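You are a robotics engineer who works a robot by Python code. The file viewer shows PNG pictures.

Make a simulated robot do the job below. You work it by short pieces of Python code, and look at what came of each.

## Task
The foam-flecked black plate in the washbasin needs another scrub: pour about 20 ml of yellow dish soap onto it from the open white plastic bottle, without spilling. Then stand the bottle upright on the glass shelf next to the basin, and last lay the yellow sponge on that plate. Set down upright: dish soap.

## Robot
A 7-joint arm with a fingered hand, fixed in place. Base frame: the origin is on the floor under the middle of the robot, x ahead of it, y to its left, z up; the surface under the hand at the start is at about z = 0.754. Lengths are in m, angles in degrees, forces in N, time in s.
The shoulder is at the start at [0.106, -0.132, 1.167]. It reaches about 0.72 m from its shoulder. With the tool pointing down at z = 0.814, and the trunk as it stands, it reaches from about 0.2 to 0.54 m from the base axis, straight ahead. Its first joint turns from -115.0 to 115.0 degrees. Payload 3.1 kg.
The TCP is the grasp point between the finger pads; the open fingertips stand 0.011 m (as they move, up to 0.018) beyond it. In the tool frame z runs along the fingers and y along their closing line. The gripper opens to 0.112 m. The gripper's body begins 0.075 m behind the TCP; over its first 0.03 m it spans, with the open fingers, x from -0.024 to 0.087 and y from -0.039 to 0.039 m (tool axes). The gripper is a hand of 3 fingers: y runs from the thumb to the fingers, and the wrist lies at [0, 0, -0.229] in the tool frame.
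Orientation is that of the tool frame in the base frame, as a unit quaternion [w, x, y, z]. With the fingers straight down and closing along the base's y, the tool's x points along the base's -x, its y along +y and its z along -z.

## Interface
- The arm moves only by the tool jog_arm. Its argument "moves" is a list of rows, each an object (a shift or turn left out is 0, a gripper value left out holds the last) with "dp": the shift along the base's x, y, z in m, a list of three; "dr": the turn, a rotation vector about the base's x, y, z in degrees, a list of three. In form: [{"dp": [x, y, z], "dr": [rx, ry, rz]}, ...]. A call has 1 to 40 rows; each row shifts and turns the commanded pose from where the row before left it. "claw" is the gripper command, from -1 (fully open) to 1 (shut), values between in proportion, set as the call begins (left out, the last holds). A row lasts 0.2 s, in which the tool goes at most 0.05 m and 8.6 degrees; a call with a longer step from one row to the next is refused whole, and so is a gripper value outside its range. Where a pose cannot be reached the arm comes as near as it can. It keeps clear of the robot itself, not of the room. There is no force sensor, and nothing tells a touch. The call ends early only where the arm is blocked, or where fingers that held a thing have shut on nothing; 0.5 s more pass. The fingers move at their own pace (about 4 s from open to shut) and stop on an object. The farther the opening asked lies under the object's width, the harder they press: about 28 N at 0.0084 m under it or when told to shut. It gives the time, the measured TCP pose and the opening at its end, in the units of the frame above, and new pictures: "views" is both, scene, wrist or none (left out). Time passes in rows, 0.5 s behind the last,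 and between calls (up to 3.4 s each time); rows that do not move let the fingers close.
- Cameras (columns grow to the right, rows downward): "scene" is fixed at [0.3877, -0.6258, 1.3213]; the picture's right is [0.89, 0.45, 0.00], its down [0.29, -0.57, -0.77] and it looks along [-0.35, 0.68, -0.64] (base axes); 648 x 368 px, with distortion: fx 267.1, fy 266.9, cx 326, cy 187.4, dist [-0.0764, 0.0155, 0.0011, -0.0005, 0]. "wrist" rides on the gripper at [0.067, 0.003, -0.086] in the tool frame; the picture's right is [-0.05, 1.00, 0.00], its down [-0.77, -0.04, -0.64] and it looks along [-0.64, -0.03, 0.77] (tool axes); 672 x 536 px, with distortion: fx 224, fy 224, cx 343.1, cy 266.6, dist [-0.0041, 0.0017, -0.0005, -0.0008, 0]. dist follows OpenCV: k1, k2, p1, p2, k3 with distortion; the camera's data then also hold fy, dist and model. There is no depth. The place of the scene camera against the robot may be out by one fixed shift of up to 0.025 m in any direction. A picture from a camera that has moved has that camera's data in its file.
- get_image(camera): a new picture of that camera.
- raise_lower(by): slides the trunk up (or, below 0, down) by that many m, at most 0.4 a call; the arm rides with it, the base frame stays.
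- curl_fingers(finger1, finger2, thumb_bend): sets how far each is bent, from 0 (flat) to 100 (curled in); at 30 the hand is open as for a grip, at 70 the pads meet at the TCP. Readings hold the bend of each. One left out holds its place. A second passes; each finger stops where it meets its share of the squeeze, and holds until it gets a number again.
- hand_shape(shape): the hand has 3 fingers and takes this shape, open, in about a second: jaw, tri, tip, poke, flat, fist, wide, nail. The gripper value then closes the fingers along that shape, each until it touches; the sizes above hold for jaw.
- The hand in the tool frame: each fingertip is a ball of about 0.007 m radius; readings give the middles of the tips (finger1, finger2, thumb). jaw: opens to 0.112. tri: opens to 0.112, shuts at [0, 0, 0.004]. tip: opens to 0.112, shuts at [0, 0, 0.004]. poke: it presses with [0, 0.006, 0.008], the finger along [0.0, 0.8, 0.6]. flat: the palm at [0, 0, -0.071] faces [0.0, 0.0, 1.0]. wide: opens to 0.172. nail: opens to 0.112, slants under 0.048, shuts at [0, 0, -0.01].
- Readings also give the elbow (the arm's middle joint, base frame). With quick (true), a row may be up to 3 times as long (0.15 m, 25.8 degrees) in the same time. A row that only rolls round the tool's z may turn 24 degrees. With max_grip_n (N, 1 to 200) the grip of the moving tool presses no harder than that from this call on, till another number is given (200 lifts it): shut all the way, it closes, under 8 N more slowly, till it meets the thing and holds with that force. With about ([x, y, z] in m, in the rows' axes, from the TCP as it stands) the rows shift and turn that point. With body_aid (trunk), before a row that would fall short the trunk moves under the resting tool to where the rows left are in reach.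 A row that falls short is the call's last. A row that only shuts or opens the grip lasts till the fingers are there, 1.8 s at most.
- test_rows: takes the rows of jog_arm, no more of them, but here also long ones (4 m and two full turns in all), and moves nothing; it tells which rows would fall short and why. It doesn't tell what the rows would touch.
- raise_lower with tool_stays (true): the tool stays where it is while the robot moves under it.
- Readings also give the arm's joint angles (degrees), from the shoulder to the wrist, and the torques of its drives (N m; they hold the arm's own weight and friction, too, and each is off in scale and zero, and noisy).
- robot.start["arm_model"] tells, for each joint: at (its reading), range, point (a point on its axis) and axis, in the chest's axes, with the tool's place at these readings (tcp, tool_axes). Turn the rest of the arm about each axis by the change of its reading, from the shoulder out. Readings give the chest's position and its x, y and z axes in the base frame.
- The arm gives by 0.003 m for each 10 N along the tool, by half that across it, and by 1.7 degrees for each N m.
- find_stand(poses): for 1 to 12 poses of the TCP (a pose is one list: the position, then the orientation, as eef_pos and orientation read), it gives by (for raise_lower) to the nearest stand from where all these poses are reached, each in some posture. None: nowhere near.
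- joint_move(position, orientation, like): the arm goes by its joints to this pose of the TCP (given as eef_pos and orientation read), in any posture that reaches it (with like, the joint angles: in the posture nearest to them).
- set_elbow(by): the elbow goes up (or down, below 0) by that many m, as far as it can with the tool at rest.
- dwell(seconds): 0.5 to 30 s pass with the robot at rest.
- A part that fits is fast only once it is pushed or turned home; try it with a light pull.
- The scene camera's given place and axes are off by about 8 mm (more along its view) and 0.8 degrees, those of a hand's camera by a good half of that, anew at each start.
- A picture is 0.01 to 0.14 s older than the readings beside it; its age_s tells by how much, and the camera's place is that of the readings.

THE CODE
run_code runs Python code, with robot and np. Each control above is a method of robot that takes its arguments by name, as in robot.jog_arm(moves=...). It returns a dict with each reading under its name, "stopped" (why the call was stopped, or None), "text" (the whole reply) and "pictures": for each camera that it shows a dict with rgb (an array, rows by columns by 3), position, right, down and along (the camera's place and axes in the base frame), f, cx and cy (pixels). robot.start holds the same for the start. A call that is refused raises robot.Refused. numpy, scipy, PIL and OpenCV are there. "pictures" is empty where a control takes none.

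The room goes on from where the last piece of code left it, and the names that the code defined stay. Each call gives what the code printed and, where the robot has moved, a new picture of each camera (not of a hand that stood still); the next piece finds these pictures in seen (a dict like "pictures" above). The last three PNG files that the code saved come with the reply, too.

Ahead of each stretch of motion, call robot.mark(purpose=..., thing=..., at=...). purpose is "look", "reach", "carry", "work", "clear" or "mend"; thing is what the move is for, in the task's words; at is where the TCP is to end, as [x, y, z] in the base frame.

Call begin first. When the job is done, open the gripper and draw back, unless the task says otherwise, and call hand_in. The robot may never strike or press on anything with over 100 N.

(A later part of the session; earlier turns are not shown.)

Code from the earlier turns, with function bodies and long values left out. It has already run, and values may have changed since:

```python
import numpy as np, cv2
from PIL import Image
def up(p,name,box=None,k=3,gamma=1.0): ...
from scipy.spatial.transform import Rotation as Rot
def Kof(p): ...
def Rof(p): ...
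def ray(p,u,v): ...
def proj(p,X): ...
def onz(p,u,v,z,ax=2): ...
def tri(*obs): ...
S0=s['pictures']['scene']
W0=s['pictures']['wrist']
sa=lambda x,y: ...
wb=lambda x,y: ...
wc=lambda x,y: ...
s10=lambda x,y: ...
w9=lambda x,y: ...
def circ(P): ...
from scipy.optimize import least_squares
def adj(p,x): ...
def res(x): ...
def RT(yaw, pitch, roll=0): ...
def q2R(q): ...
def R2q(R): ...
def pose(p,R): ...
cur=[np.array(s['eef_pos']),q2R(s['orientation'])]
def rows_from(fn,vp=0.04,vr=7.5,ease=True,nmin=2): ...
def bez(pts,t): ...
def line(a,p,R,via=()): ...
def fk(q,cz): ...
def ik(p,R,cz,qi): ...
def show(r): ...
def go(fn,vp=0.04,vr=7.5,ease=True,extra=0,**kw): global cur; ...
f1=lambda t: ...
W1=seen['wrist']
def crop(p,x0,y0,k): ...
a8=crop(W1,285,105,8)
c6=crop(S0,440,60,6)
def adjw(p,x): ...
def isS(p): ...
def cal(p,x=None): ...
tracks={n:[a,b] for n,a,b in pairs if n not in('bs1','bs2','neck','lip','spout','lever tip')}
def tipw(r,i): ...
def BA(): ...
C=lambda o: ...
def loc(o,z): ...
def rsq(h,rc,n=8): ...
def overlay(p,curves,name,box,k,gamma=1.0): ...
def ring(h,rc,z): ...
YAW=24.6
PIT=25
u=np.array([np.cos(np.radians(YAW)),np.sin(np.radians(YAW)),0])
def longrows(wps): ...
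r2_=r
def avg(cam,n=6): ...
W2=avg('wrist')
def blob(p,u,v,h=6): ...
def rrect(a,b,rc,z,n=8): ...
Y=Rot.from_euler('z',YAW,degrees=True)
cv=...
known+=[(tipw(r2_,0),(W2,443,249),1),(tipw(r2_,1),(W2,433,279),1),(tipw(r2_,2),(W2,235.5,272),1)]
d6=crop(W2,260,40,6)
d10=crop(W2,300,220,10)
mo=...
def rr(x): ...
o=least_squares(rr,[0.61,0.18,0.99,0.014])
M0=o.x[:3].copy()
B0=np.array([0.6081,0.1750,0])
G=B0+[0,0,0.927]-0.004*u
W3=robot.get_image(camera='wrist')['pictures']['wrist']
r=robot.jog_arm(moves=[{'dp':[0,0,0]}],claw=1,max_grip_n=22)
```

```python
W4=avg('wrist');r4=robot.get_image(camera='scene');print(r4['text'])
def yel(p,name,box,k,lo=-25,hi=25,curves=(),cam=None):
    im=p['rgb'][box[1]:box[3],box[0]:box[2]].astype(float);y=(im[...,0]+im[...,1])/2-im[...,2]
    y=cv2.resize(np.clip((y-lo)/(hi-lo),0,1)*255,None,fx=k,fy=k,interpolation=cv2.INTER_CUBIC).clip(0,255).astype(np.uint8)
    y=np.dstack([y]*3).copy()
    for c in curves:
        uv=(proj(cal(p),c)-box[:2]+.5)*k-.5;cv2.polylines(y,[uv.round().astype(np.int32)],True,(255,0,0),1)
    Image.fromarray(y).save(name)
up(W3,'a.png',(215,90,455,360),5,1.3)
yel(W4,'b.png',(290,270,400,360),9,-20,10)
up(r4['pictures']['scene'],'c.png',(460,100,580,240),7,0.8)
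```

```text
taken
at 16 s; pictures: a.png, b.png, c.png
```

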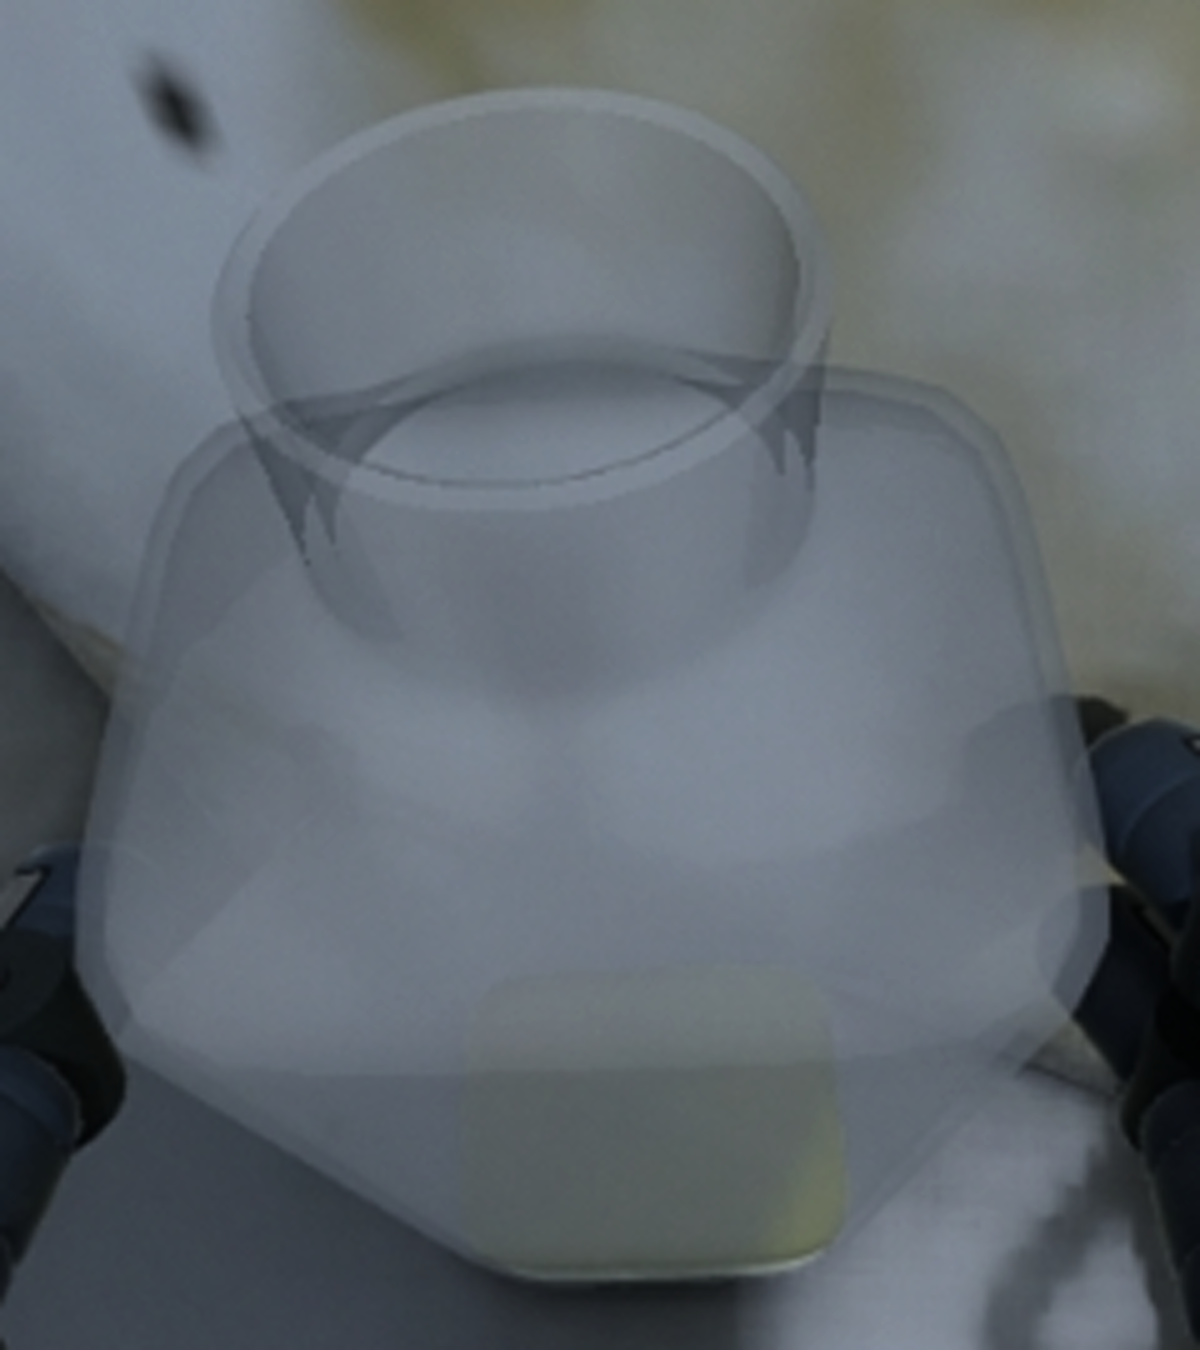

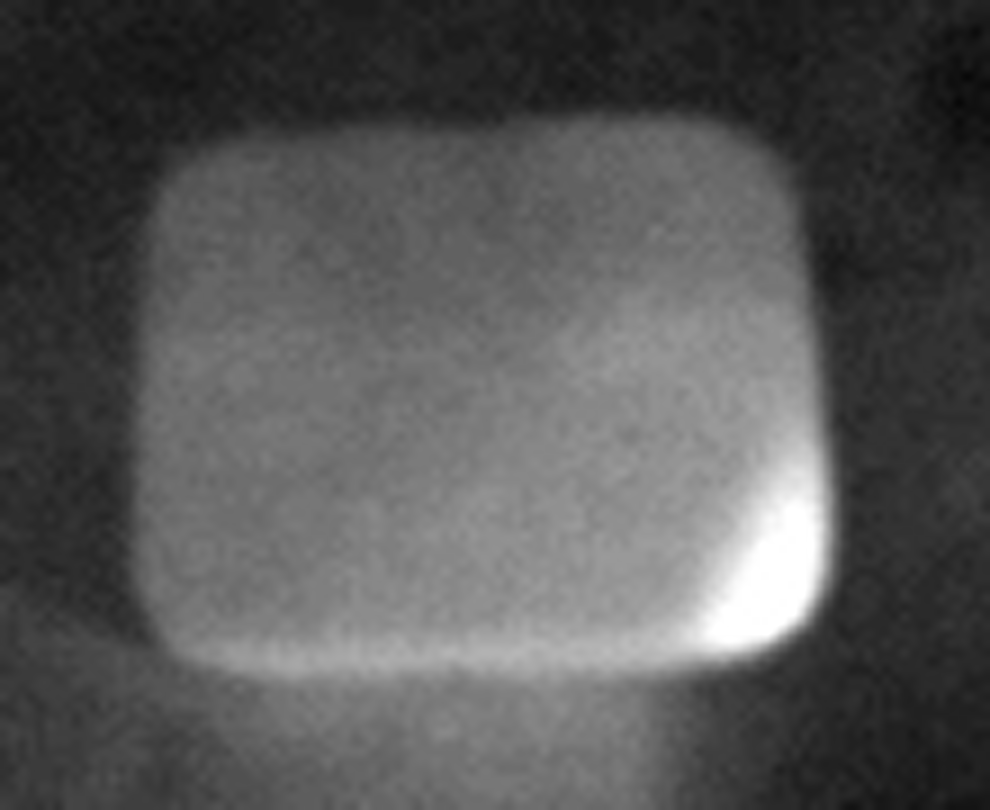

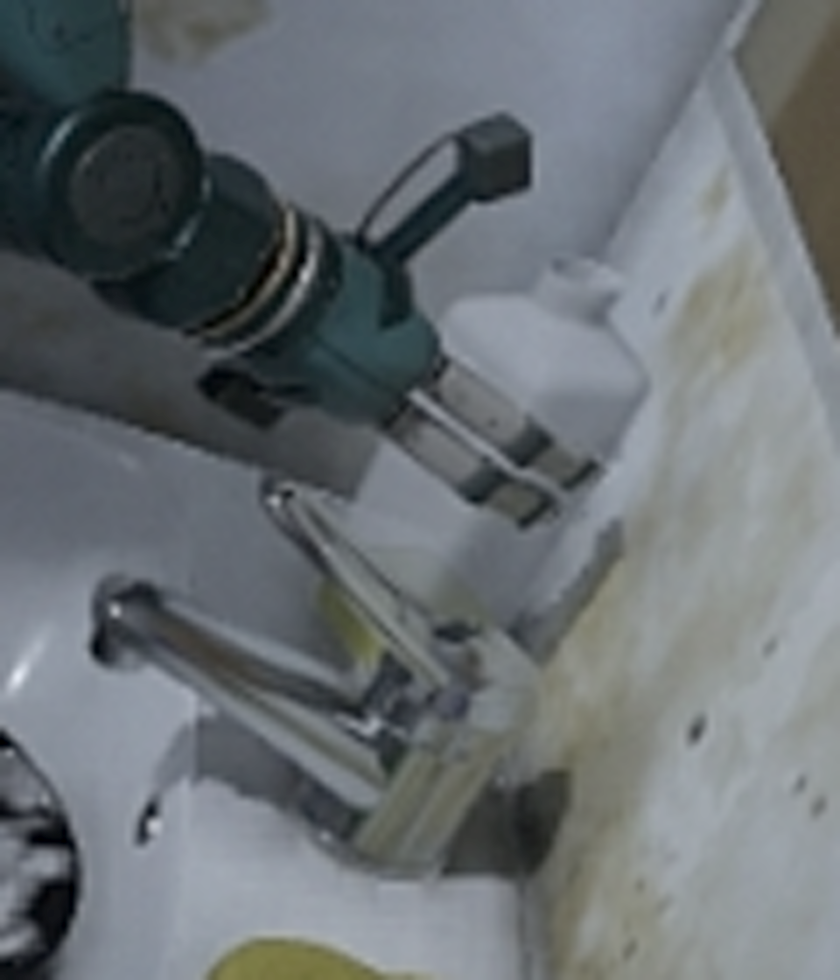

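```python
e5=crop(W3,215,90,5)
tracks['dot2'].append(blob(W3,250,110,14));XC=BA()
def sd(P,a,b,rc):
    q=np.abs(P[...,:2])-np.stack(np.broadcast_arrays(a-rc,b-rc),-1);return np.linalg.norm(np.maximum(q,0),axis=-1)+np.minimum(q.max(-1),0)-rc
E={'mo':mo+[e5(*q) for q in [(550,86),(400,112),(270,195),(210,320),(250,425),(350,490),(500,513),(680,478),(790,400),(835,290),(790,175),(680,105)]],
'mi':[d6(265,208),d6(655,175)]+[e5(*q) for q in [(550,110),(248,320),(480,488),(700,440),(801,280),(750,180),(330,180)]],
'sho':[e5(*q) for q in [(160,520),(120,690),(78,880),(1020,490),(1065,660),(1108,860),(880,373),(225,428),(180,470),(995,430)]]+[d6(*q) for q in [(115,530),(78,760),(862,510),(910,735)]]+[a8(*q) for q in [(168,540),(735,520),(178,370),(720,350)]],
'shf':[e5(300,1073),e5(600,1071),e5(850,1060)],
'shi':[e5(*q) for q in [(180,530),(108,890),(1000,510),(1078,865)]],
'liq':[a8(*q) for q in [(400,843),(560,839),(308,950),(652,940),(400,1080),(560,1076)]]+[d10(*q) for q in [(350,163),(500,157),(155,350),(152,500),(797,330),(808,480),(300,610),(650,598),(190,200),(755,175)]]+[e5(*q) for q in [(600,967),(730,962),(461,1120),(842,1130),(600,1271),(740,1266)]],
'bot':[a8(390,1135),a8(570,1133),d10(320,701),d10(620,692),w9(300,432),w9(420,389)],
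'nb':[e5(*q) for q in [(540,705),(370,640),(760,610),(580,335)]]+[d6(*q) for q in [(470,530),(320,490),(620,485)]]}
views=[W0,W1,W2,W3]
nm='cx cy yaw zt ro ri zs a b rc t zl zb zn'.split()
def rb(x):
    cx,cy,yaw,zt,ro,ri,zs,a,b,rc,t,zl,zb,zn=x[:14];Yi=Rot.from_euler('z',-yaw,degrees=True)
    cams={id(v):adj(cal(v),x[14+6*i:20+6*i]) for i,v in enumerate(views)}
    spec={'mo':(zt,ro,ro,ro),'mi':(zt,ri,ri,ri),'sho':(zs,a,b,rc),'shf':(zs,a-t/2,b,rc),'shi':(zs,a-t,b-t,rc-t),'liq':(zl,a-t,b-t,rc-t),'bot':(zb,a-t,b-t,rc-t),'nb':(zn,ro,ro,ro)}
    r=[]
    for k,obs in E.items():
        z,aa,bb,cc=spec[k]
        for p,uu,vv in obs:
            X=onz(cams[id(p)],uu,vv,z);r.append(sd(Yi.apply(X-[cx,cy,0]),aa,bb,cc)/np.linalg.norm(X-p['position'])*224/(1.5 if k in('nb','shf') else 0.5))
    for i in range(4): r+=list(x[14+6*i:17+6*i]/0.0007)+list(x[17+6*i:20+6*i]/0.15)
    return np.array(r)
o=least_squares(rb,np.r_[0.608,0.175,24.6,0.992,0.0137,0.012,0.96,0.027,0.033,0.01,0.0015,0.842,0.823,0.976,np.zeros(24)],x_scale='jac')
sig=np.sqrt(np.diag(np.linalg.inv(o.jac.T@o.jac)))
print(o.cost,len(o.fun));BP=dict(zip(nm,o.x))
for k,v,g in zip(nm,o.x,sig):print(k,round(v,4),round(g,4))
```

```text
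12.72054976651983 [-0.0128  0.0367 -0.0034 -0.3383  0.1396  0.2201  0.0045 -0.0057  0.0027
  0.1705 -0.1363  0.0017]
overflow [0.5277 0.0537 0.7856]
cloth hem out [ 0.3739 -0.2105  0.7006]
mirror corner [ 0.6469 -0.1977  1.0278]
wall dot [0.6489 0.0105 0.9254]
window corner [ 0.6484 -0.2489  0.8783]
shelf corner1 [ 0.2979 -0.265   0.76  ]
shelf corner2 [ 0.3368 -0.2383  0.7559]
shelf corner3 [ 0.6373 -0.2362  0.7453]
tape [ 0.6007 -0.2536  0.7553]
dot2 [0.651  0.2365 0.9645]
deck dot [0.5851 0.2305 0.8197]
ring [0.3958 0.0559 0.7233]
tape2 [ 0.6009 -0.3001  0.7559]
dot3 [0.6499 0.0054 0.9645]
dot4 [ 0.6496 -0.0697  0.9647]
blob [0.4362 0.0366 0.7211]
blob2 [0.2913 0.0563 0.7401]
66.60560285901909 123
cx 0.6061 0.0008
cy 0.1734 0.0006
yaw 24.8672 0.2369
zt 0.9938 0.0006
ro 0.0135 0.0001
ri 0.012 0.0001
zs 0.9643 0.0008
a 0.0268 0.0002
b 0.0318 0.0003
rc 0.0104 0.0005
t 0.002 0.0001
zl 0.848 0.0015
zb 0.8263 0.0017
zn 0.9809 0.0007
at 16 s; pictures: none, as the robot has not moved
```

```python
ai,bi,ci=BP['a']-0.0017,BP['b']-0.0017,BP['rc']-0.0017;ri=BP['ri']
ZS,ZN,ZB,ZL=[BP[k]-BP['zt'] for k in('zs','zn','zb','zl')];ZS-=0.0007;ZN-=0.0007
def sect(z):
    f=np.clip((z-ZS)/(ZN-ZS),0,1);return ai+(ri-ai)*f,bi+(ri-bi)*f,ci+(ri-ci)*f
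rs_=np.random.default_rng(0);Pv=rs_.uniform([-ai,-bi,ZB],[ai,bi,0],(1500000,3));dv=4*ai*bi*-ZB/len(Pv)*1e6
Pv=Pv[sd(Pv,*sect(Pv[:,2]))<0]
V0=(Pv[:,2]<ZL).sum()*dv;print('cap',len(Pv)*dv,'V0',V0)
def upv(th): return np.array([-np.sin(np.radians(th)),0,np.cos(np.radians(th))])
for th in (86,88,90,91,92,93,94,95,96,97,98,99,100,102,105):
    n=upv(th);h=Pv@n;crest=max(np.array([ri,0,0])@n,np.array([ri,0,ZN])@n)
    print(th,'crest',[round((h<crest+d).sum()*dv,1) for d in (0,0.001,0.002,0.004)],'lip',round((h<np.array([ri,0,0])@n).sum()*dv,1))
```

```text
cap 438.8454856786608 V0 64.31111172710449
86 crest [np.float64(167.6), np.float64(176.7), np.float64(185.9), np.float64(204.2)] lip 167.6
88 crest [np.float64(138.5), np.float64(147.5), np.float64(156.6), np.float64(174.9)] lip 138.5
90 crest [np.float64(109.2), np.float64(118.4), np.float64(127.4), np.float64(145.7)] lip 109.2
91 crest [np.float64(96.9), np.float64(105.9), np.float64(115.0), np.float64(133.3)] lip 94.8
92 crest [np.float64(84.5), np.float64(93.5), np.float64(102.7), np.float64(120.9)] lip 80.3
93 crest [np.float64(72.1), np.float64(81.1), np.float64(90.3), np.float64(108.7)] lip 65.8
94 crest [np.float64(59.9), np.float64(68.8), np.float64(77.9), np.float64(96.3)] lip 51.5
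95 crest [np.float64(48.0), np.float64(56.7), np.float64(65.6), np.float64(83.9)] lip 38.4
96 crest [np.float64(38.6), np.float64(46.0), np.float64(54.0), np.float64(71.6)] lip 29.3
97 crest [np.float64(32.0), np.float64(38.3), np.float64(45.2), np.float64(60.5)] lip 22.9
98 crest [np.float64(27.0), np.float64(32.5), np.float64(38.5), np.float64(51.9)] lip 18.2
99 crest [np.float64(23.2), np.float64(28.0), np.float64(33.4), np.float64(45.4)] lip 14.5
100 crest [np.float64(20.2), np.float64(24.5), np.float64(29.2), np.float64(40.0)] lip 11.6
102 crest [np.float64(15.6), np.float64(19.2), np.float64(23.1), np.float64(32.0)] lip 7.5
105 crest [np.float64(11.0), np.float64(13.9), np.float64(17.0), np.float64(24.2)] lip 3.6
at 16 s; pictures: none, as the robot has not moved
```

```python
from scipy.interpolate import PchipInterpolator as PC
def spl(W):
    W=np.array(W,float);d=np.r_[0,np.cumsum(np.linalg.norm(np.diff(W[:,:3],axis=0),axis=1)+np.linalg.norm(np.diff(W[:,3:],axis=0),axis=1)*0.003)]
    f=PC(d/d[-1],W);return lambda t:(f(t)[:3],RT(*f(t)[3:]))
Gm=np.array(r['eef_pos']);RG=q2R(r['orientation'])
robot.mark(purpose='carry',thing='dish soap bottle',at=[0.345,0.016,0.87])
f=spl([[*cur[0],YAW,PIT],[0.598,0.173,0.957,YAW,PIT],[0.54,0.17,0.975,YAW,PIT+3],[0.43,0.145,0.97,30,PIT+22],[0.37,0.08,0.935,36,PIT+55],[0.345,0.016,0.87,40,PIT+86]])
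r=go(f,0.025,5.5);print(r['fingertips'])
```

```text
{'stopped': None, 'clock': 21.2, 'eef_pos': [0.3443, 0.0172, 0.8724], 'gripper_width': 0.0574, 'joint angles': [-62.2, 73.5, 28.7, 121.2, -22.8, 45.8, 56.7], 'joint torques': [-0.06, 0.46, -7.04, -1.98, -0.23, 0.29, -0.02], 'chest position': [0.0015, 0.0023, 1.0763]}
err [-0.0007  0.0012  0.0024] [-0.04 -0.02  0.23]
[[0.0097, 0.034, 0.0045], [-0.0097, 0.0343, 0.0037], [0.0009, -0.0394, 0.0034]]
at 21 s; pictures: scene, wrist
```

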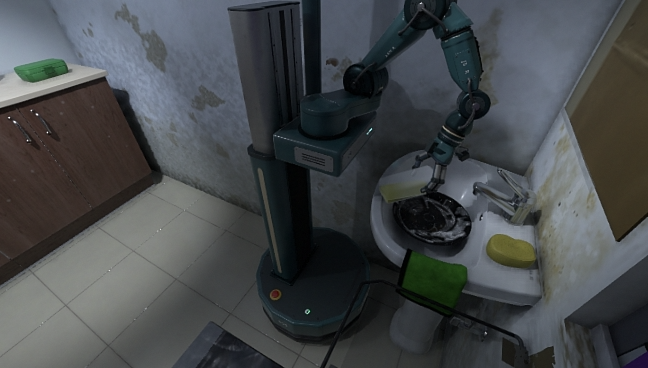

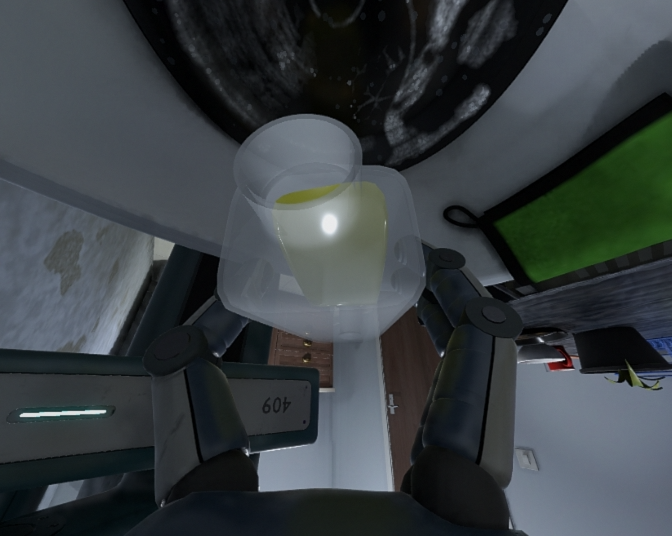

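```python
W5=avg('wrist');r5=r;S5=avg('scene')
up(W5,'a.png',(205,100,445,350),5,0.9)
yel(W5,'b.png',(205,100,445,350),5,-20,30)
up(S5,'c.png',(360,110,530,260),7,0.7)
```

```text
at 21 s; pictures: a.png, b.png, c.png
```

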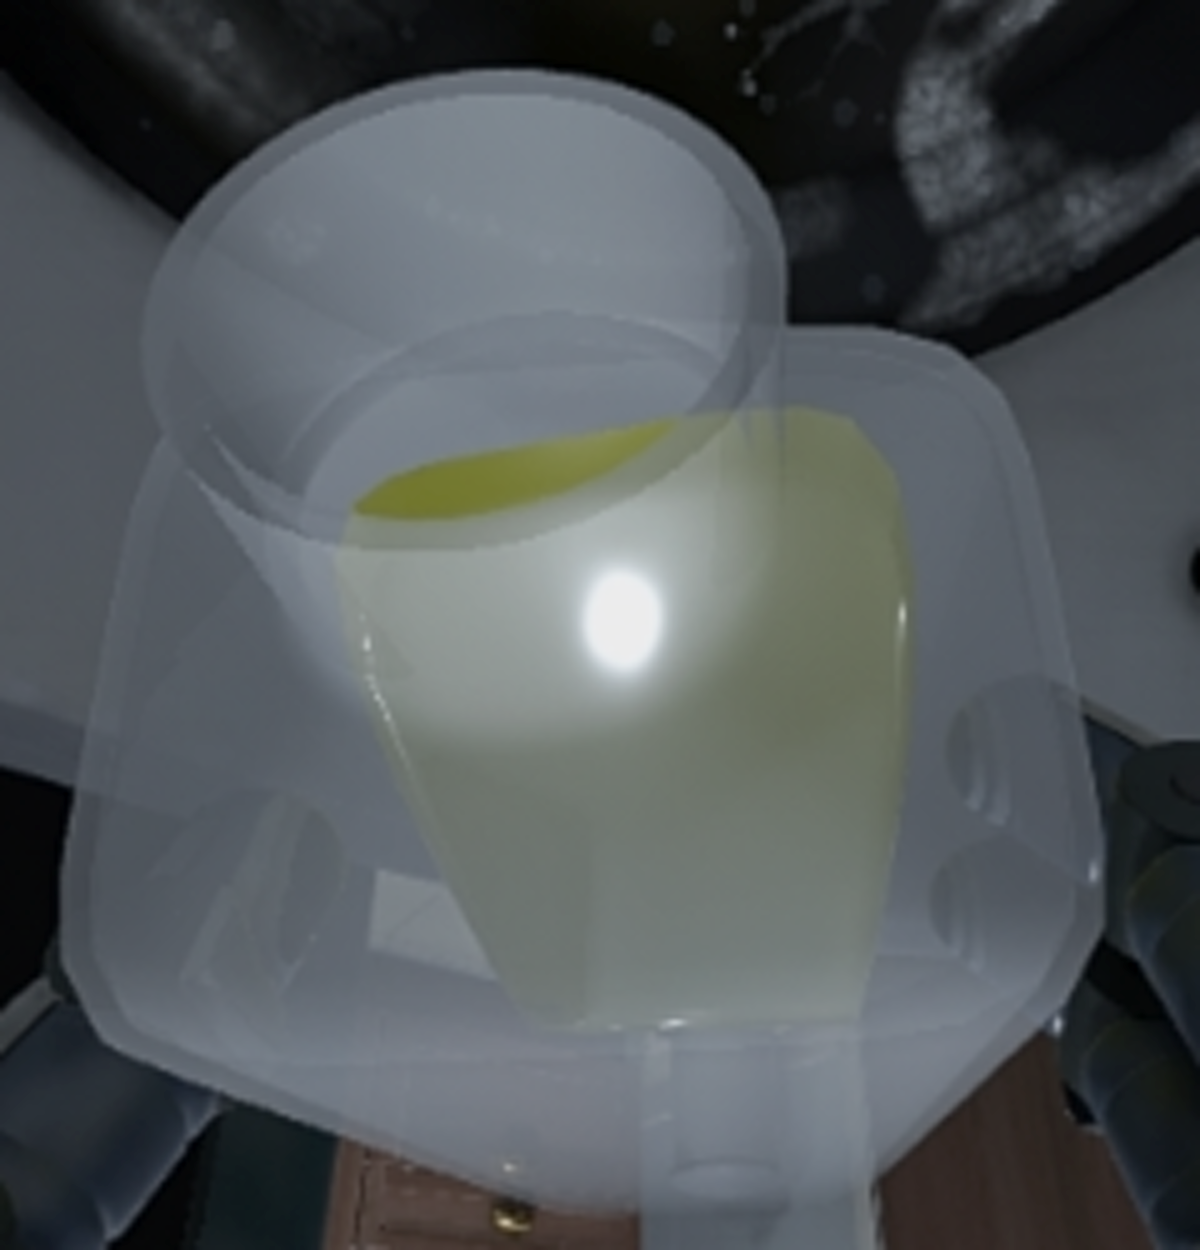

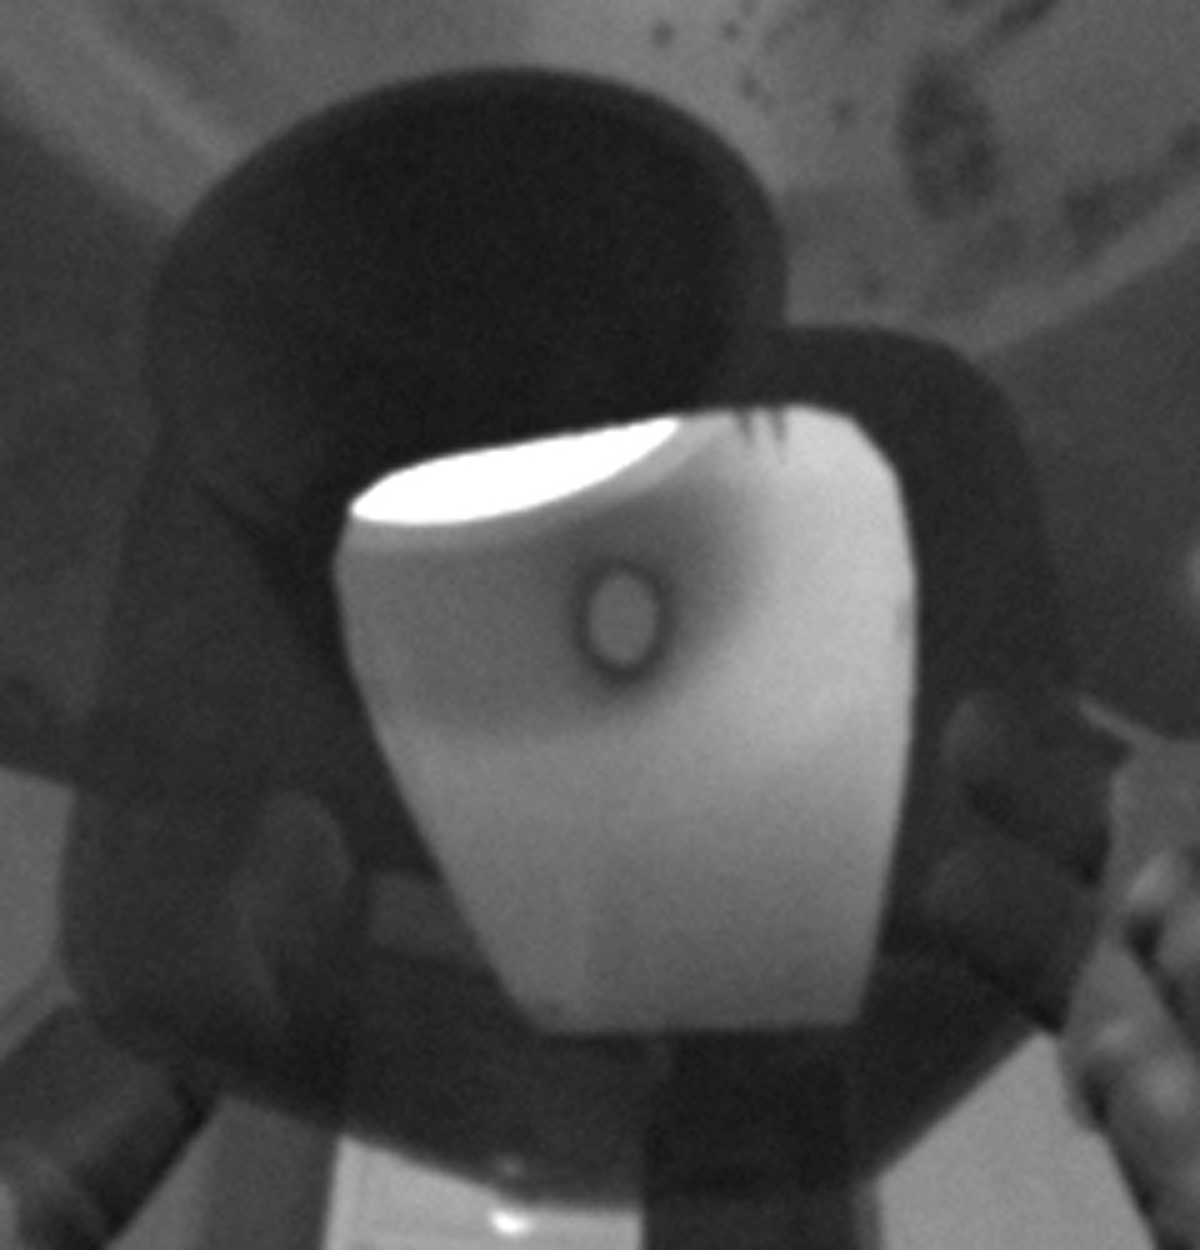

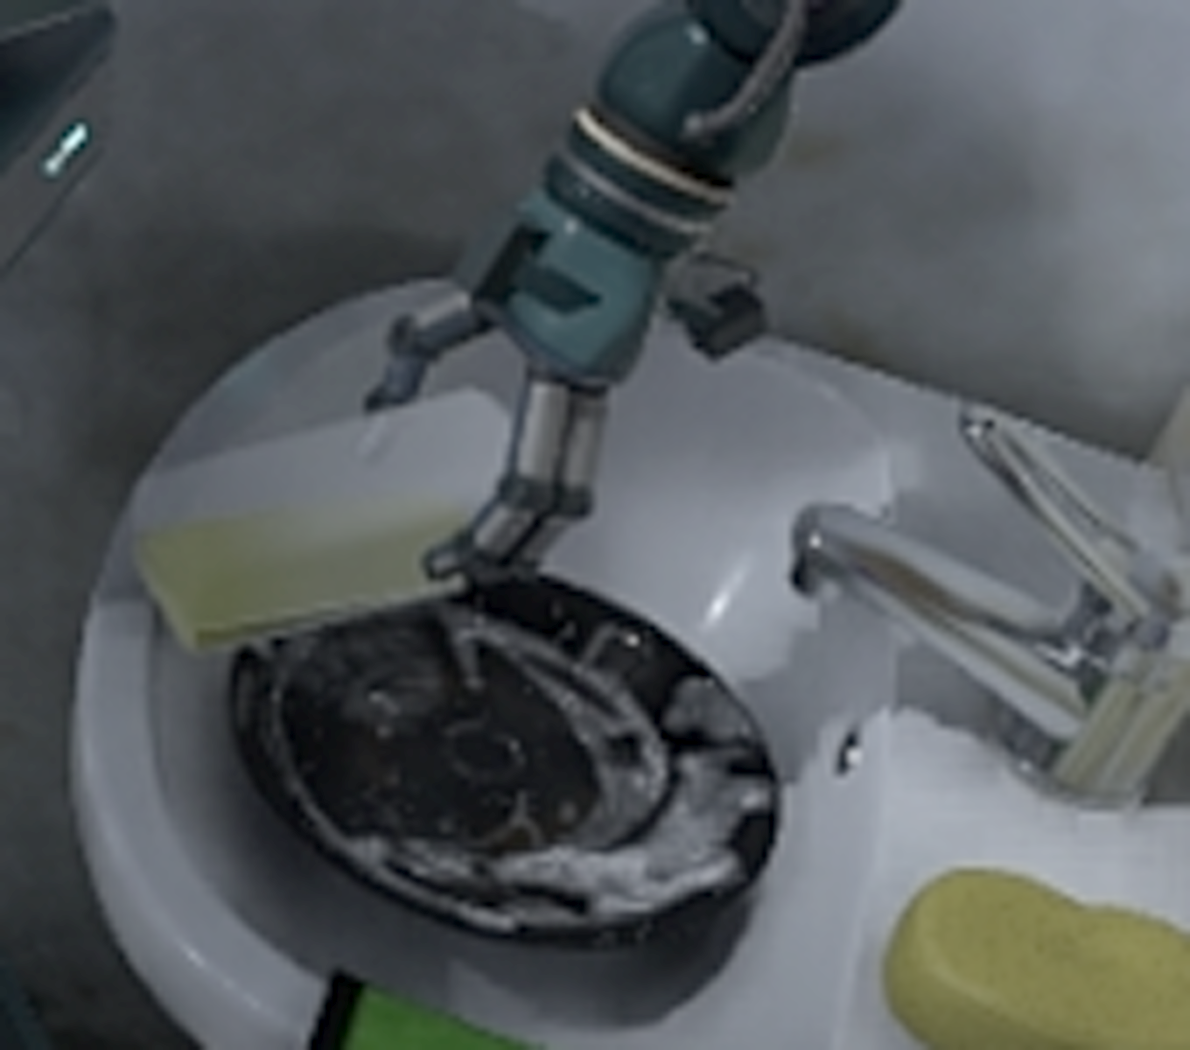

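```python
def rays(p,uv):
    p=cal(p);n=cv2.undistortPoints(np.array(uv,float).reshape(-1,1,2),Kof(p),np.array(p['dist'],float))[:,0]
    d=np.c_[n,np.ones(len(n))]@Rof(p);return p['position'],d/np.linalg.norm(d,axis=1)[:,None]
uv5=lambda L:np.array([[205+(x+.5)/5-.5,100+(y+.5)/5-.5] for x,y in L])
def fitpose(p,F,x0,pr=True):
    spec={'mo':(0,BP['ro'],BP['ro'],BP['ro']),'mi':(0,ri,ri,ri),'sho':(BP['zs']-BP['zt'],BP['a'],BP['b'],BP['rc']),'bo':(ZB,BP['a']-0.0005,BP['b'],BP['rc'])}
    def parts(x):
        Rb=Rot.from_euler('ZYZ',x[3:6],degrees=True).as_matrix();out={}
        for k,uv in F.items():
            o,d=rays(p,uv);ob=(o-x[:3])@Rb;db=d@Rb
            if k=='liq':
                t=(x[6]-o[2])/d[:,2];X=ob+db*t[:,None];e=np.maximum(sd(X,*sect(X[:,2])),(ZB-X[:,2])*0.35)
            else:
                z,a,b,c=spec[k];t=(z-ob[2])/db[:,2];X=ob+db*t[:,None];e=sd(X,a,b,c)
            out[k]=e/t*224
        return out
    o=least_squares(lambda x:np.concatenate(list(parts(x).values())),x0,x_scale='jac')
    x=o.x;Rb=Rot.from_euler('ZYZ',x[3:6],degrees=True)
    V=((Pv@Rb.as_matrix()[2]+x[2])<x[6]).sum()*dv
    if pr:print(x.round(4),'V',round(V,1),{k:v.round(1).tolist() for k,v in parts(x).items()})
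    return x,V
F5={'mo':uv5([(520,66),(380,88),(250,160),(165,255),(141,345),(165,435),(280,530),(430,552),(600,515),(730,420),(787,290),(760,185),(660,97)]),
'mi':uv5([(520,94),(370,118),(420,521),(580,487),(690,410),(700,160)]),
'sho':uv5([(870,326),(955,350),(1003,393),(1030,460),(1070,660),(1103,850),(1104,925),(135,490),(105,650),(62,870),(62,950),(100,1035),(1062,1005)]),
'bo':uv5([(620,1212),(760,1210)]),
'liq':uv5([(450,458),(560,437),(680,416),(800,406),(855,420),(893,470),(914,580),(912,720),(885,900),(865,1000),(820,1026),(700,1030),(580,1032),(500,985),(420,820),(355,670),(335,560),(355,505)])}
x5,V5=fitpose(W5,F5,[0.395,0.06,0.877,40,84,0,0.85])
```

```text
[3.91700e-01 6.04000e-02 8.80300e-01 4.10613e+01 8.27549e+01 7.57200e-01
 8.50900e-01] V 63.1 {'mo': [0.9, 0.3, -0.8, -0.1, 0.1, 0.0, 0.2, -0.6, -0.1, -0.0, 0.0, -0.1, 0.6], 'mi': [-0.5, -0.5, -0.0, -0.2, -0.3, 0.1], 'sho': [0.5, -0.8, -1.1, -0.0, 0.4, -0.2, -0.4, 0.8, 0.8, 1.0, -1.2, -1.9, 0.3], 'bo': [-1.3, -0.6], 'liq': [-0.3, -0.2, -0.1, -0.3, -1.0, -1.0, 0.0, 0.8, 1.2, 0.8, 2.8, 2.7, 2.3, 1.8, 0.1, 0.1, -1.1, -1.3]}
at 21 s; pictures: none, as the robot has not moved
```

```python
np.set_printoptions(suppress=True,linewidth=160)
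from scipy.ndimage import map_coordinates,gaussian_filter
def Rb_(x): return Rot.from_euler('ZYZ',x[3:6],degrees=True)
lip_t=q2R(r5['orientation']).inv().apply(x5[:3]+Rb_(x5).apply([ri,0,0])-np.array(r5['eef_pos']));print(lip_t)
TH=86
def tip(th,shift=(0,0,0),vr=1.5,**kw):
    global TH
    L=cur[0]+cur[1].apply(lip_t);a=TH
    def f(t):
        R=RT(40,PIT+a+(th-a)*t);return L+np.array(shift)*t-R.apply(lip_t),R
    rows,end=rows_from(f,0.01,vr,nmin=1,ease=abs(th-a)>2)
    r=robot.jog_arm(moves=rows,**kw);cur[:]=end;TH=th;show(r);return r
robot.mark(purpose='work',thing='pour dish soap onto the black plate',at=[0.35,0.018,0.87])
r=tip(92,shift=(0.005,-0.001,-0.010))
robot.dwell(seconds=1.0)
W6=avg('wrist',3);r6=r
up(W6,'a.png',(205,100,445,350),5,0.9)
yel(W6,'b.png',(205,100,445,350),5,-20,30)
```

```text
[ 0.06269537 -0.0025414  -0.01986285]
{'stopped': None, 'clock': 22.6, 'eef_pos': [0.3509, 0.0178, 0.8679], 'gripper_width': 0.0574, 'joint angles': [-61.0, 68.5, 34.4, 115.4, -25.2, 52.0, 61.8], 'joint torques': [-0.14, -0.1, -7.32, -2.31, -0.15, 0.51, 0.06], 'chest position': [0.0016, 0.0023, 1.0763]}
err [0.0003 0.0023 0.0011] [-0.14  0.04  0.1 ]
at 24 s; pictures: scene, wrist, a.png, b.png
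```

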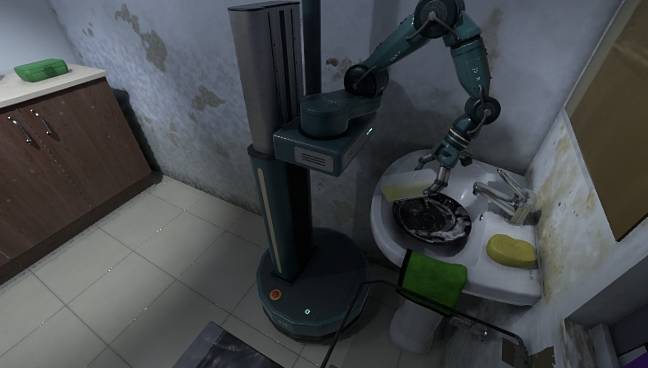

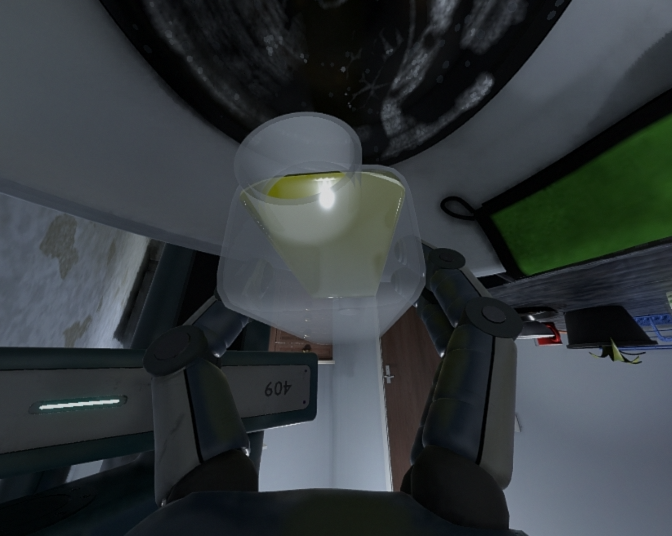

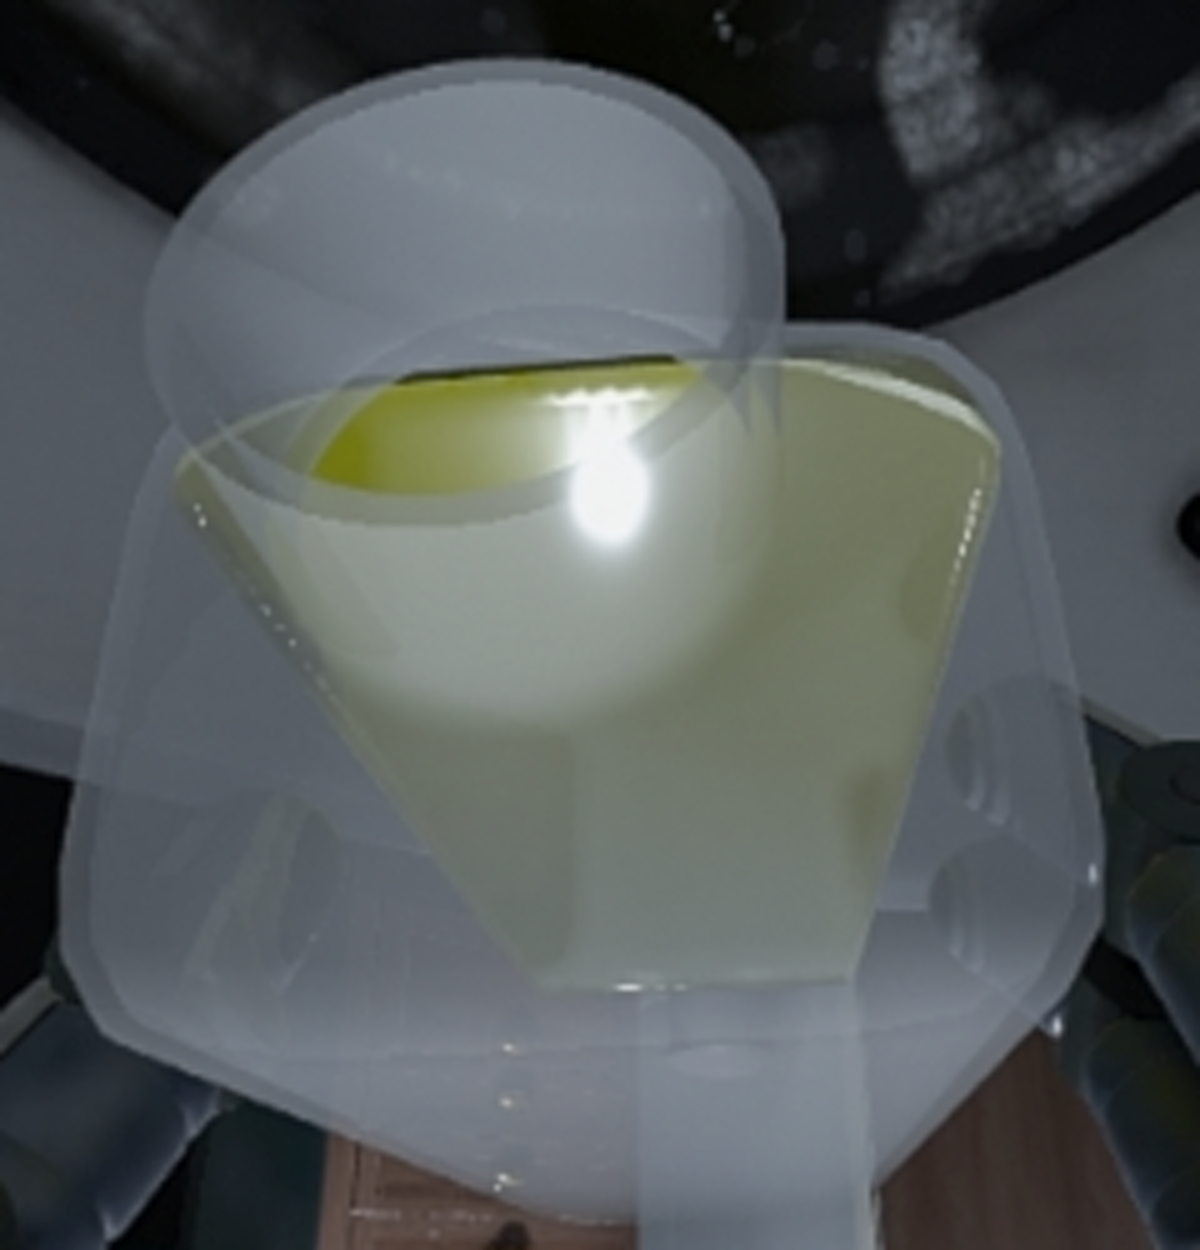

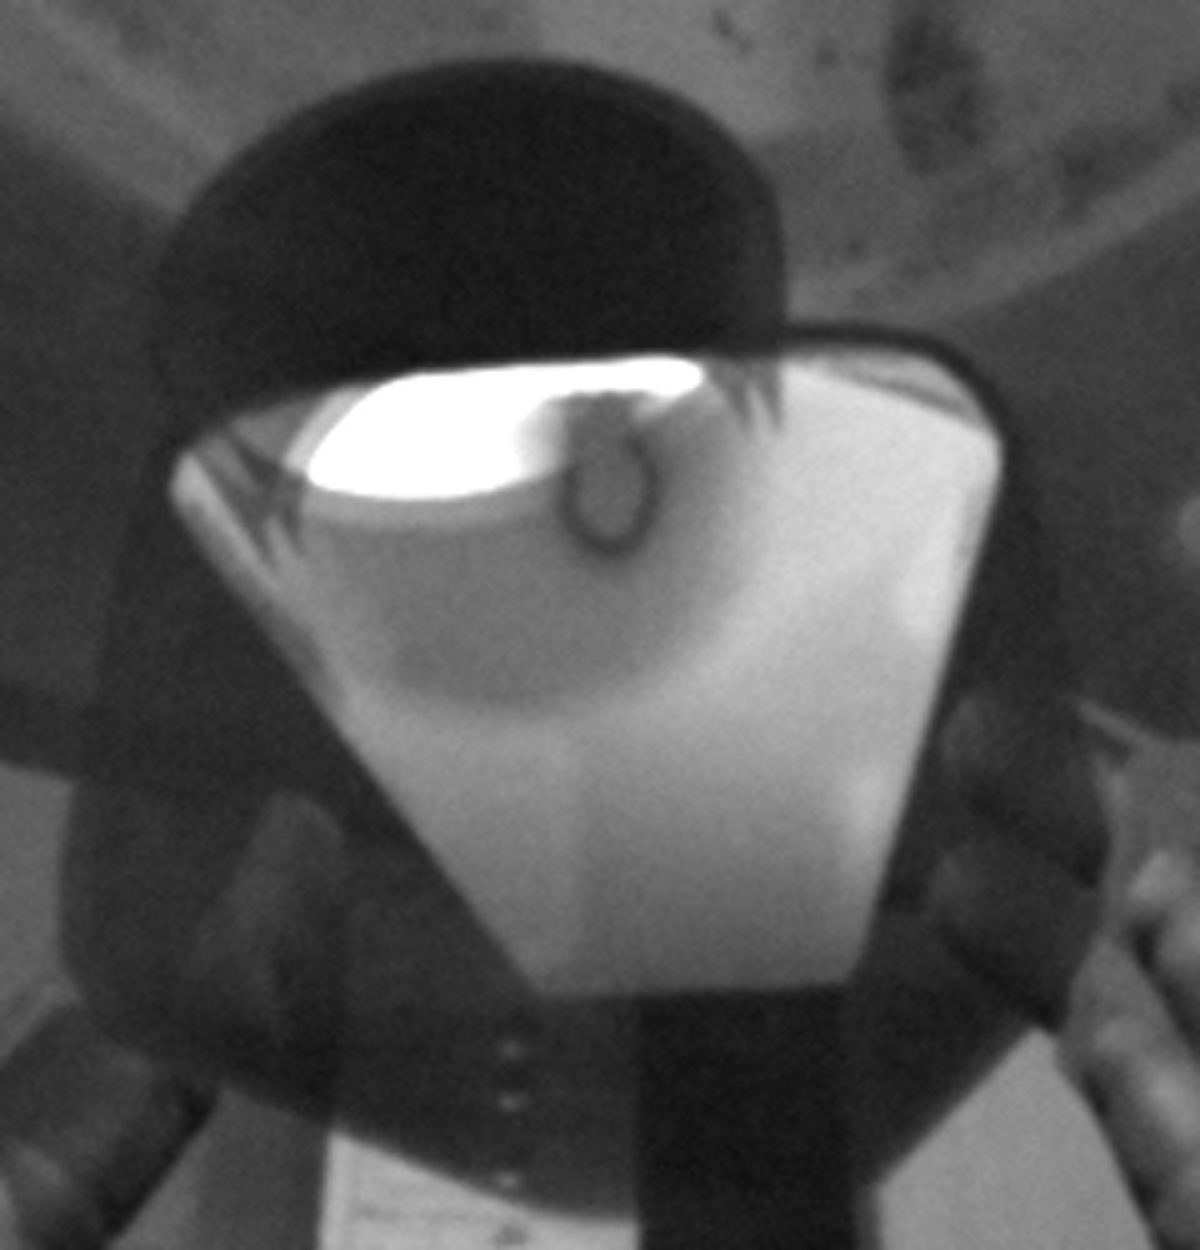

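```python
F6={'mo':uv5([(520,57),(380,79),(250,150),(167,243),(143,330),(165,415),(280,505),(430,527),(600,492),(730,402),(786,275),(760,175),(660,87)]),
'mi':uv5([(520,83),(370,107),(420,497),(560,472),(690,390),(700,150)]),
'sho':uv5([(865,322),(945,343),(1000,388),(1030,460),(1070,660),(1103,850),(1104,922),(135,488),(105,650),(61,870),(62,948),(100,1032),(1062,1002)]),
'bo':uv5([(610,1222)]),
'liq':uv5([(995,490),(965,590),(930,720),(890,860),(858,965),(820,981),(700,988),(580,992),(510,945),(430,835),(340,720),(250,600),(185,510)])}
x6,V6=fitpose(W6,F6,np.r_[x5[:2]+[.005,0],x5[2]-0.01,41,90,0,0.85])
print('front edge',[(Rb_(x6).inv().apply(onz(cal(W6),*q,x6[6])-x6[:3])).round(4) for q in uv5([(450,380),(540,372),(650,364)])],ZS,ZN,ai)
```

```text
[ 0.3979  0.0621  0.8682 41.2744 89.5753  0.1597  0.852 ] V 77.6 {'mo': [0.5, 0.2, -0.7, -0.0, 0.3, 0.4, -0.2, -0.9, 0.1, 0.7, 0.2, -0.4, 0.2], 'mi': [-0.5, -0.4, -0.3, -0.2, 0.1, -0.3], 'sho': [1.2, -1.0, -1.7, -0.5, 0.1, -0.2, 0.1, 1.9, 1.2, 0.8, -1.2, -0.7, 1.2], 'bo': [-0.5], 'liq': [1.2, 0.6, 0.4, -0.2, -1.0, -0.0, 0.6, 0.5, -1.9, -1.7, -0.3, 0.4, 0.5]}
front edge [array([ 0.0161,  0.0072, -0.0215]), array([ 0.0161,  0.0013, -0.0214]), array([ 0.0161, -0.0059, -0.0213])] -0.030170830181553164 -0.013640498228551921 0.02511905673378877
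at 24 s; pictures: none, as the robot has not moved
```

```python
F6['liq']=np.r_[F6['liq'],uv5([(450,380),(540,372),(650,364),(830,366),(900,388),(965,412)])]
F5['nb']=uv5([(560,311),(450,330),(680,330),(350,390)]);F6['nb']=uv5([(560,305),(450,323),(680,324),(350,383)])
F5['ni']=uv5([(560,337),(680,357),(310,480)]);F6['ni']=uv5([(398,382),(350,422),(312,472),(680,356),(703,372)])
nm2='cx cy yaw zt ro ri zs a b rc zl zb zn zsi zni t m V'.split()
def sect2(z,P):
    f=np.clip((z-P['zsi'])/(P['zni']-P['zsi']),0,1);t=P['t'];return [(P[k]-t)+(P['ri']-P[k]+t)*f for k in('a','b','rc')]
def vol(P,nrm,h):
    # volume of the inside where nrm.X < h (bottle frame, origin at the mouth)
    e=np.linspace(P['zb'],0,241);z=(e[1:]+e[:-1])/2;a,b,c=[v[:,None] for v in sect2(z,P)]
    y=((np.arange(60)+.5)/30-1)[None]*b;xm=a-c+np.sqrt(np.maximum(c*c-np.maximum(np.abs(y)-(b-c),0)**2,0))
    x0=(h-nrm[2]*z[:,None]-nrm[1]*y)/nrm[0]
    return (np.clip(xm-x0,0,2*xm)*b/30).sum()*(e[1]-e[0])*1e6
def parts2(P,RY,x):
    Rb=Rb_(x).as_matrix();out={}
    spec={'mo':(0,*[P['ro']]*3),'mi':(0,*[P['ri']]*3),'nb':(P['zn'],*[P['ro']]*3),'ni':(P['zni'],*[P['ri']]*3),'sho':(P['zs'],P['a'],P['b'],P['rc']),'bo':(P['zb'],P['a']-0.0005,P['b'],P['rc'])}
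    for k,(o,d) in RY.items():
        ob=(o-x[:3])@Rb;db=d@Rb
        if k=='liq':
            t=(x[6]+P['m']-o[2])/d[:,2];X=ob+db*t[:,None]
            g=lambda X:np.maximum(sd(X,*sect2(X[:,2],P)),(P['zb']-X[:,2]))
            e=g(X);J=[]
            for ax in (np.array([0,1.,0]),None):
                w=np.tile(ax,(len(db),1)) if ax is not None else np.cross(db,[0,1,0])
                d2=db+w/224;t2=(x[6]+P['m']-o[2])/(d2@Rb[2]);J.append(g(ob+d2*t2[:,None])-e)
            out[k]=e/np.sqrt(J[0]**2+J[1]**2+0.00025**2)
        else:
            z,a,b,c=spec[k];t=(z-ob[2])/db[:,2];out[k]=sd(ob+db*t[:,None],a,b,c)/t*224*(0.6 if k=='sho' else 1)
    return out
RYs=[{k:rays(p,v) for k,v in F.items()} for p,F in((W5,F5),(W6,F6))]
ER={k:[(([id(v) for v in views].index(id(p))),*rays(p,[[a,b]])) for p,a,b in obs] for k,obs in E.items()}
def joint(RYs,xs0,same):
    n=len(nm2)
    def rj(x):
        P=dict(zip(nm2,x));Yi=Rot.from_euler('z',-P['yaw'],degrees=True);t=P['t'];a,b,rc=P['a'],P['b'],P['rc']
        spec={'mo':(0,*[P['ro']]*3),'mi':(0,*[P['ri']]*3),'sho':(P['zs'],a,b,rc),'shf':(P['zs'],a-t/2,b,rc),'shi':(P['zsi'],a-t,b-t,rc-t),'liq':(P['zl']+P['m'],a-t,b-t,rc-t),'bot':(P['zb'],a-t,b-t,rc-t),'nb':(P['zn'],*[P['ro']]*3)}
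        dx=x[n:n+24].reshape(4,6);Rs=Rot.from_rotvec(np.radians(dx[:,3:])).as_matrix();r=[]
        for k,obs in ER.items():
            z,aa,bb,cc=spec[k];o=np.array([q[1]+dx[q[0],:3] for q in obs]);d=np.array([Rs[q[0]]@q[2][0] for q in obs]);tt=(z+P['zt']-o[:,2])/d[:,2]
            r+=list(sd(Yi.apply(o+d*tt[:,None]-[P['cx'],P['cy'],0]),aa,bb,cc)/tt*224/(1.5 if k in('nb','shf') else 0.8 if k=='sho' else 0.5))
        r+=list(dx[:,:3].ravel()/0.0007)+list(dx[:,3:].ravel()/0.15)
        r.append(((4*(a-t)*(b-t)-(4-np.pi)*(rc-t)**2)*(P['zl']-P['zb'])*1e6-P['V'])/1.5);r.append(P['m']/0.001)
        for i,RY in enumerate(RYs):
            xx=x[n+24+7*i:n+31+7*i];r+=list(np.concatenate(list(parts2(P,RY,xx).values()))/0.5)
            if same[i]: r.append((vol(P,Rb_(xx).as_matrix()[2],xx[6]-xx[2])-P['V'])/0.7)
        return np.array(r)
    x0=np.r_[BP['cx'],BP['cy'],BP['yaw'],BP['zt'],BP['ro'],ri,-0.0295,BP['a'],BP['b'],BP['rc'],ZL,ZB,-0.013,ZS,ZN,0.0017,0.0005,65,np.zeros(24),np.concatenate(xs0)]
    o=least_squares(rj,x0,x_scale='jac',loss='soft_l1',f_scale=2);sg=np.sqrt(np.diag(np.linalg.inv(o.jac.T@o.jac)))
    print(o.cost,len(o.fun),{k:(round(float(v),4),round(float(g),4)) for k,v,g in zip(nm2,o.x,sg)})
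    P=dict(zip(nm2,o.x));X=o.x[n+24:].reshape(-1,7);print(X.round(4),sg[n+24:].round(4))
    for RY,xx in zip(RYs,X):print(parts2(P,RY,xx)['liq'].round(1))
    return P,X
P,XX=joint(RYs,[x5,x6],[1,1])
for th in np.arange(91,98.1,0.5):
    n=upv(th);print(th,[round(vol(P,n,np.array([P['ri'],0,P['zni']])@n+d),1) for d in(0,0.001,0.002)],round(vol(P,n,P['ri']*n[0]),1))
```

```text
161.57714531928667 247 {'cx': (0.6044, 0.0008), 'cy': (0.1725, 0.0006), 'yaw': (24.8963, 0.3135), 'zt': (0.9947, 0.0007), 'ro': (0.0131, 0.0001), 'ri': (0.0115, 0.0001), 'zs': (-0.0284, 0.0003), 'a': (0.0253, 0.0003), 'b': (0.0309, 0.0003), 'rc': (0.0101, 0.0003), 'zl': (-0.1438, 0.0013), 'zb': (-0.1678, 0.0014), 'zn': (-0.0133, 0.0001), 'zsi': (-0.0307, 0.0003), 'zni': (-0.0135, 0.0002), 't': (0.001, 0.0002), 'm': (-0.0009, 0.0004), 'V': (68.0926, 3.7132)}
[[ 0.3927  0.0608  0.8817 41.0951 82.7529  0.9122  0.8539]
 [ 0.399   0.0625  0.8696 41.3112 89.6792  0.8942  0.8534]] [0.0003 0.0001 0.0004 0.0849 0.1178 0.2315 0.0007 0.0003 0.0001 0.0004 0.1026 0.1284 0.492  0.0006]
[ 0.6  0.7  0.8  0.3 -0.7 -1.  -0.1  0.2  0.2 -0.   0.9  0.9  0.4  1.  -0.4  0.3 -0.7 -0.9]
[ 0.9  0.3  0.1 -0.4 -1.2 -0.3  0.2  0.  -1.3 -1.   0.2  0.9  1.  -1.9 -1.8 -1.9 -0.   0.2  1. ]
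91.0 [np.float64(92.0), np.float64(100.9), np.float64(110.0)] 89.9
91.5 [np.float64(85.8), np.float64(94.7), np.float64(103.8)] 82.7
92.0 [np.float64(79.6), np.float64(88.5), np.float64(97.6)] 75.4
92.5 [np.float64(73.4), np.float64(82.3), np.float64(91.4)] 68.2
93.0 [np.float64(67.2), np.float64(76.1), np.float64(85.2)] 61.0
93.5 [np.float64(61.1), np.float64(70.0), np.float64(79.0)] 53.9
94.0 [np.float64(55.0), np.float64(63.9), np.float64(72.8)] 46.9
94.5 [np.float64(49.1), np.float64(57.8), np.float64(66.7)] 40.2
95.0 [np.float64(43.5), np.float64(51.9), np.float64(60.7)] 34.6
95.5 [np.float64(38.9), np.float64(46.5), np.float64(54.9)] 30.1
96.0 [np.float64(35.0), np.float64(42.0), np.float64(49.6)] 26.3
96.5 [np.float64(31.7), np.float64(38.1), np.float64(45.2)] 23.1
97.0 [np.float64(28.9), np.float64(34.9), np.float64(41.4)] 20.4
97.5 [np.float64(26.5), np.float64(32.0), np.float64(38.1)] 18.1
98.0 [np.float64(24.3), np.float64(29.5), np.float64(35.2)] 16.0
at 24 s; pictures: none, as the robot has not moved
```

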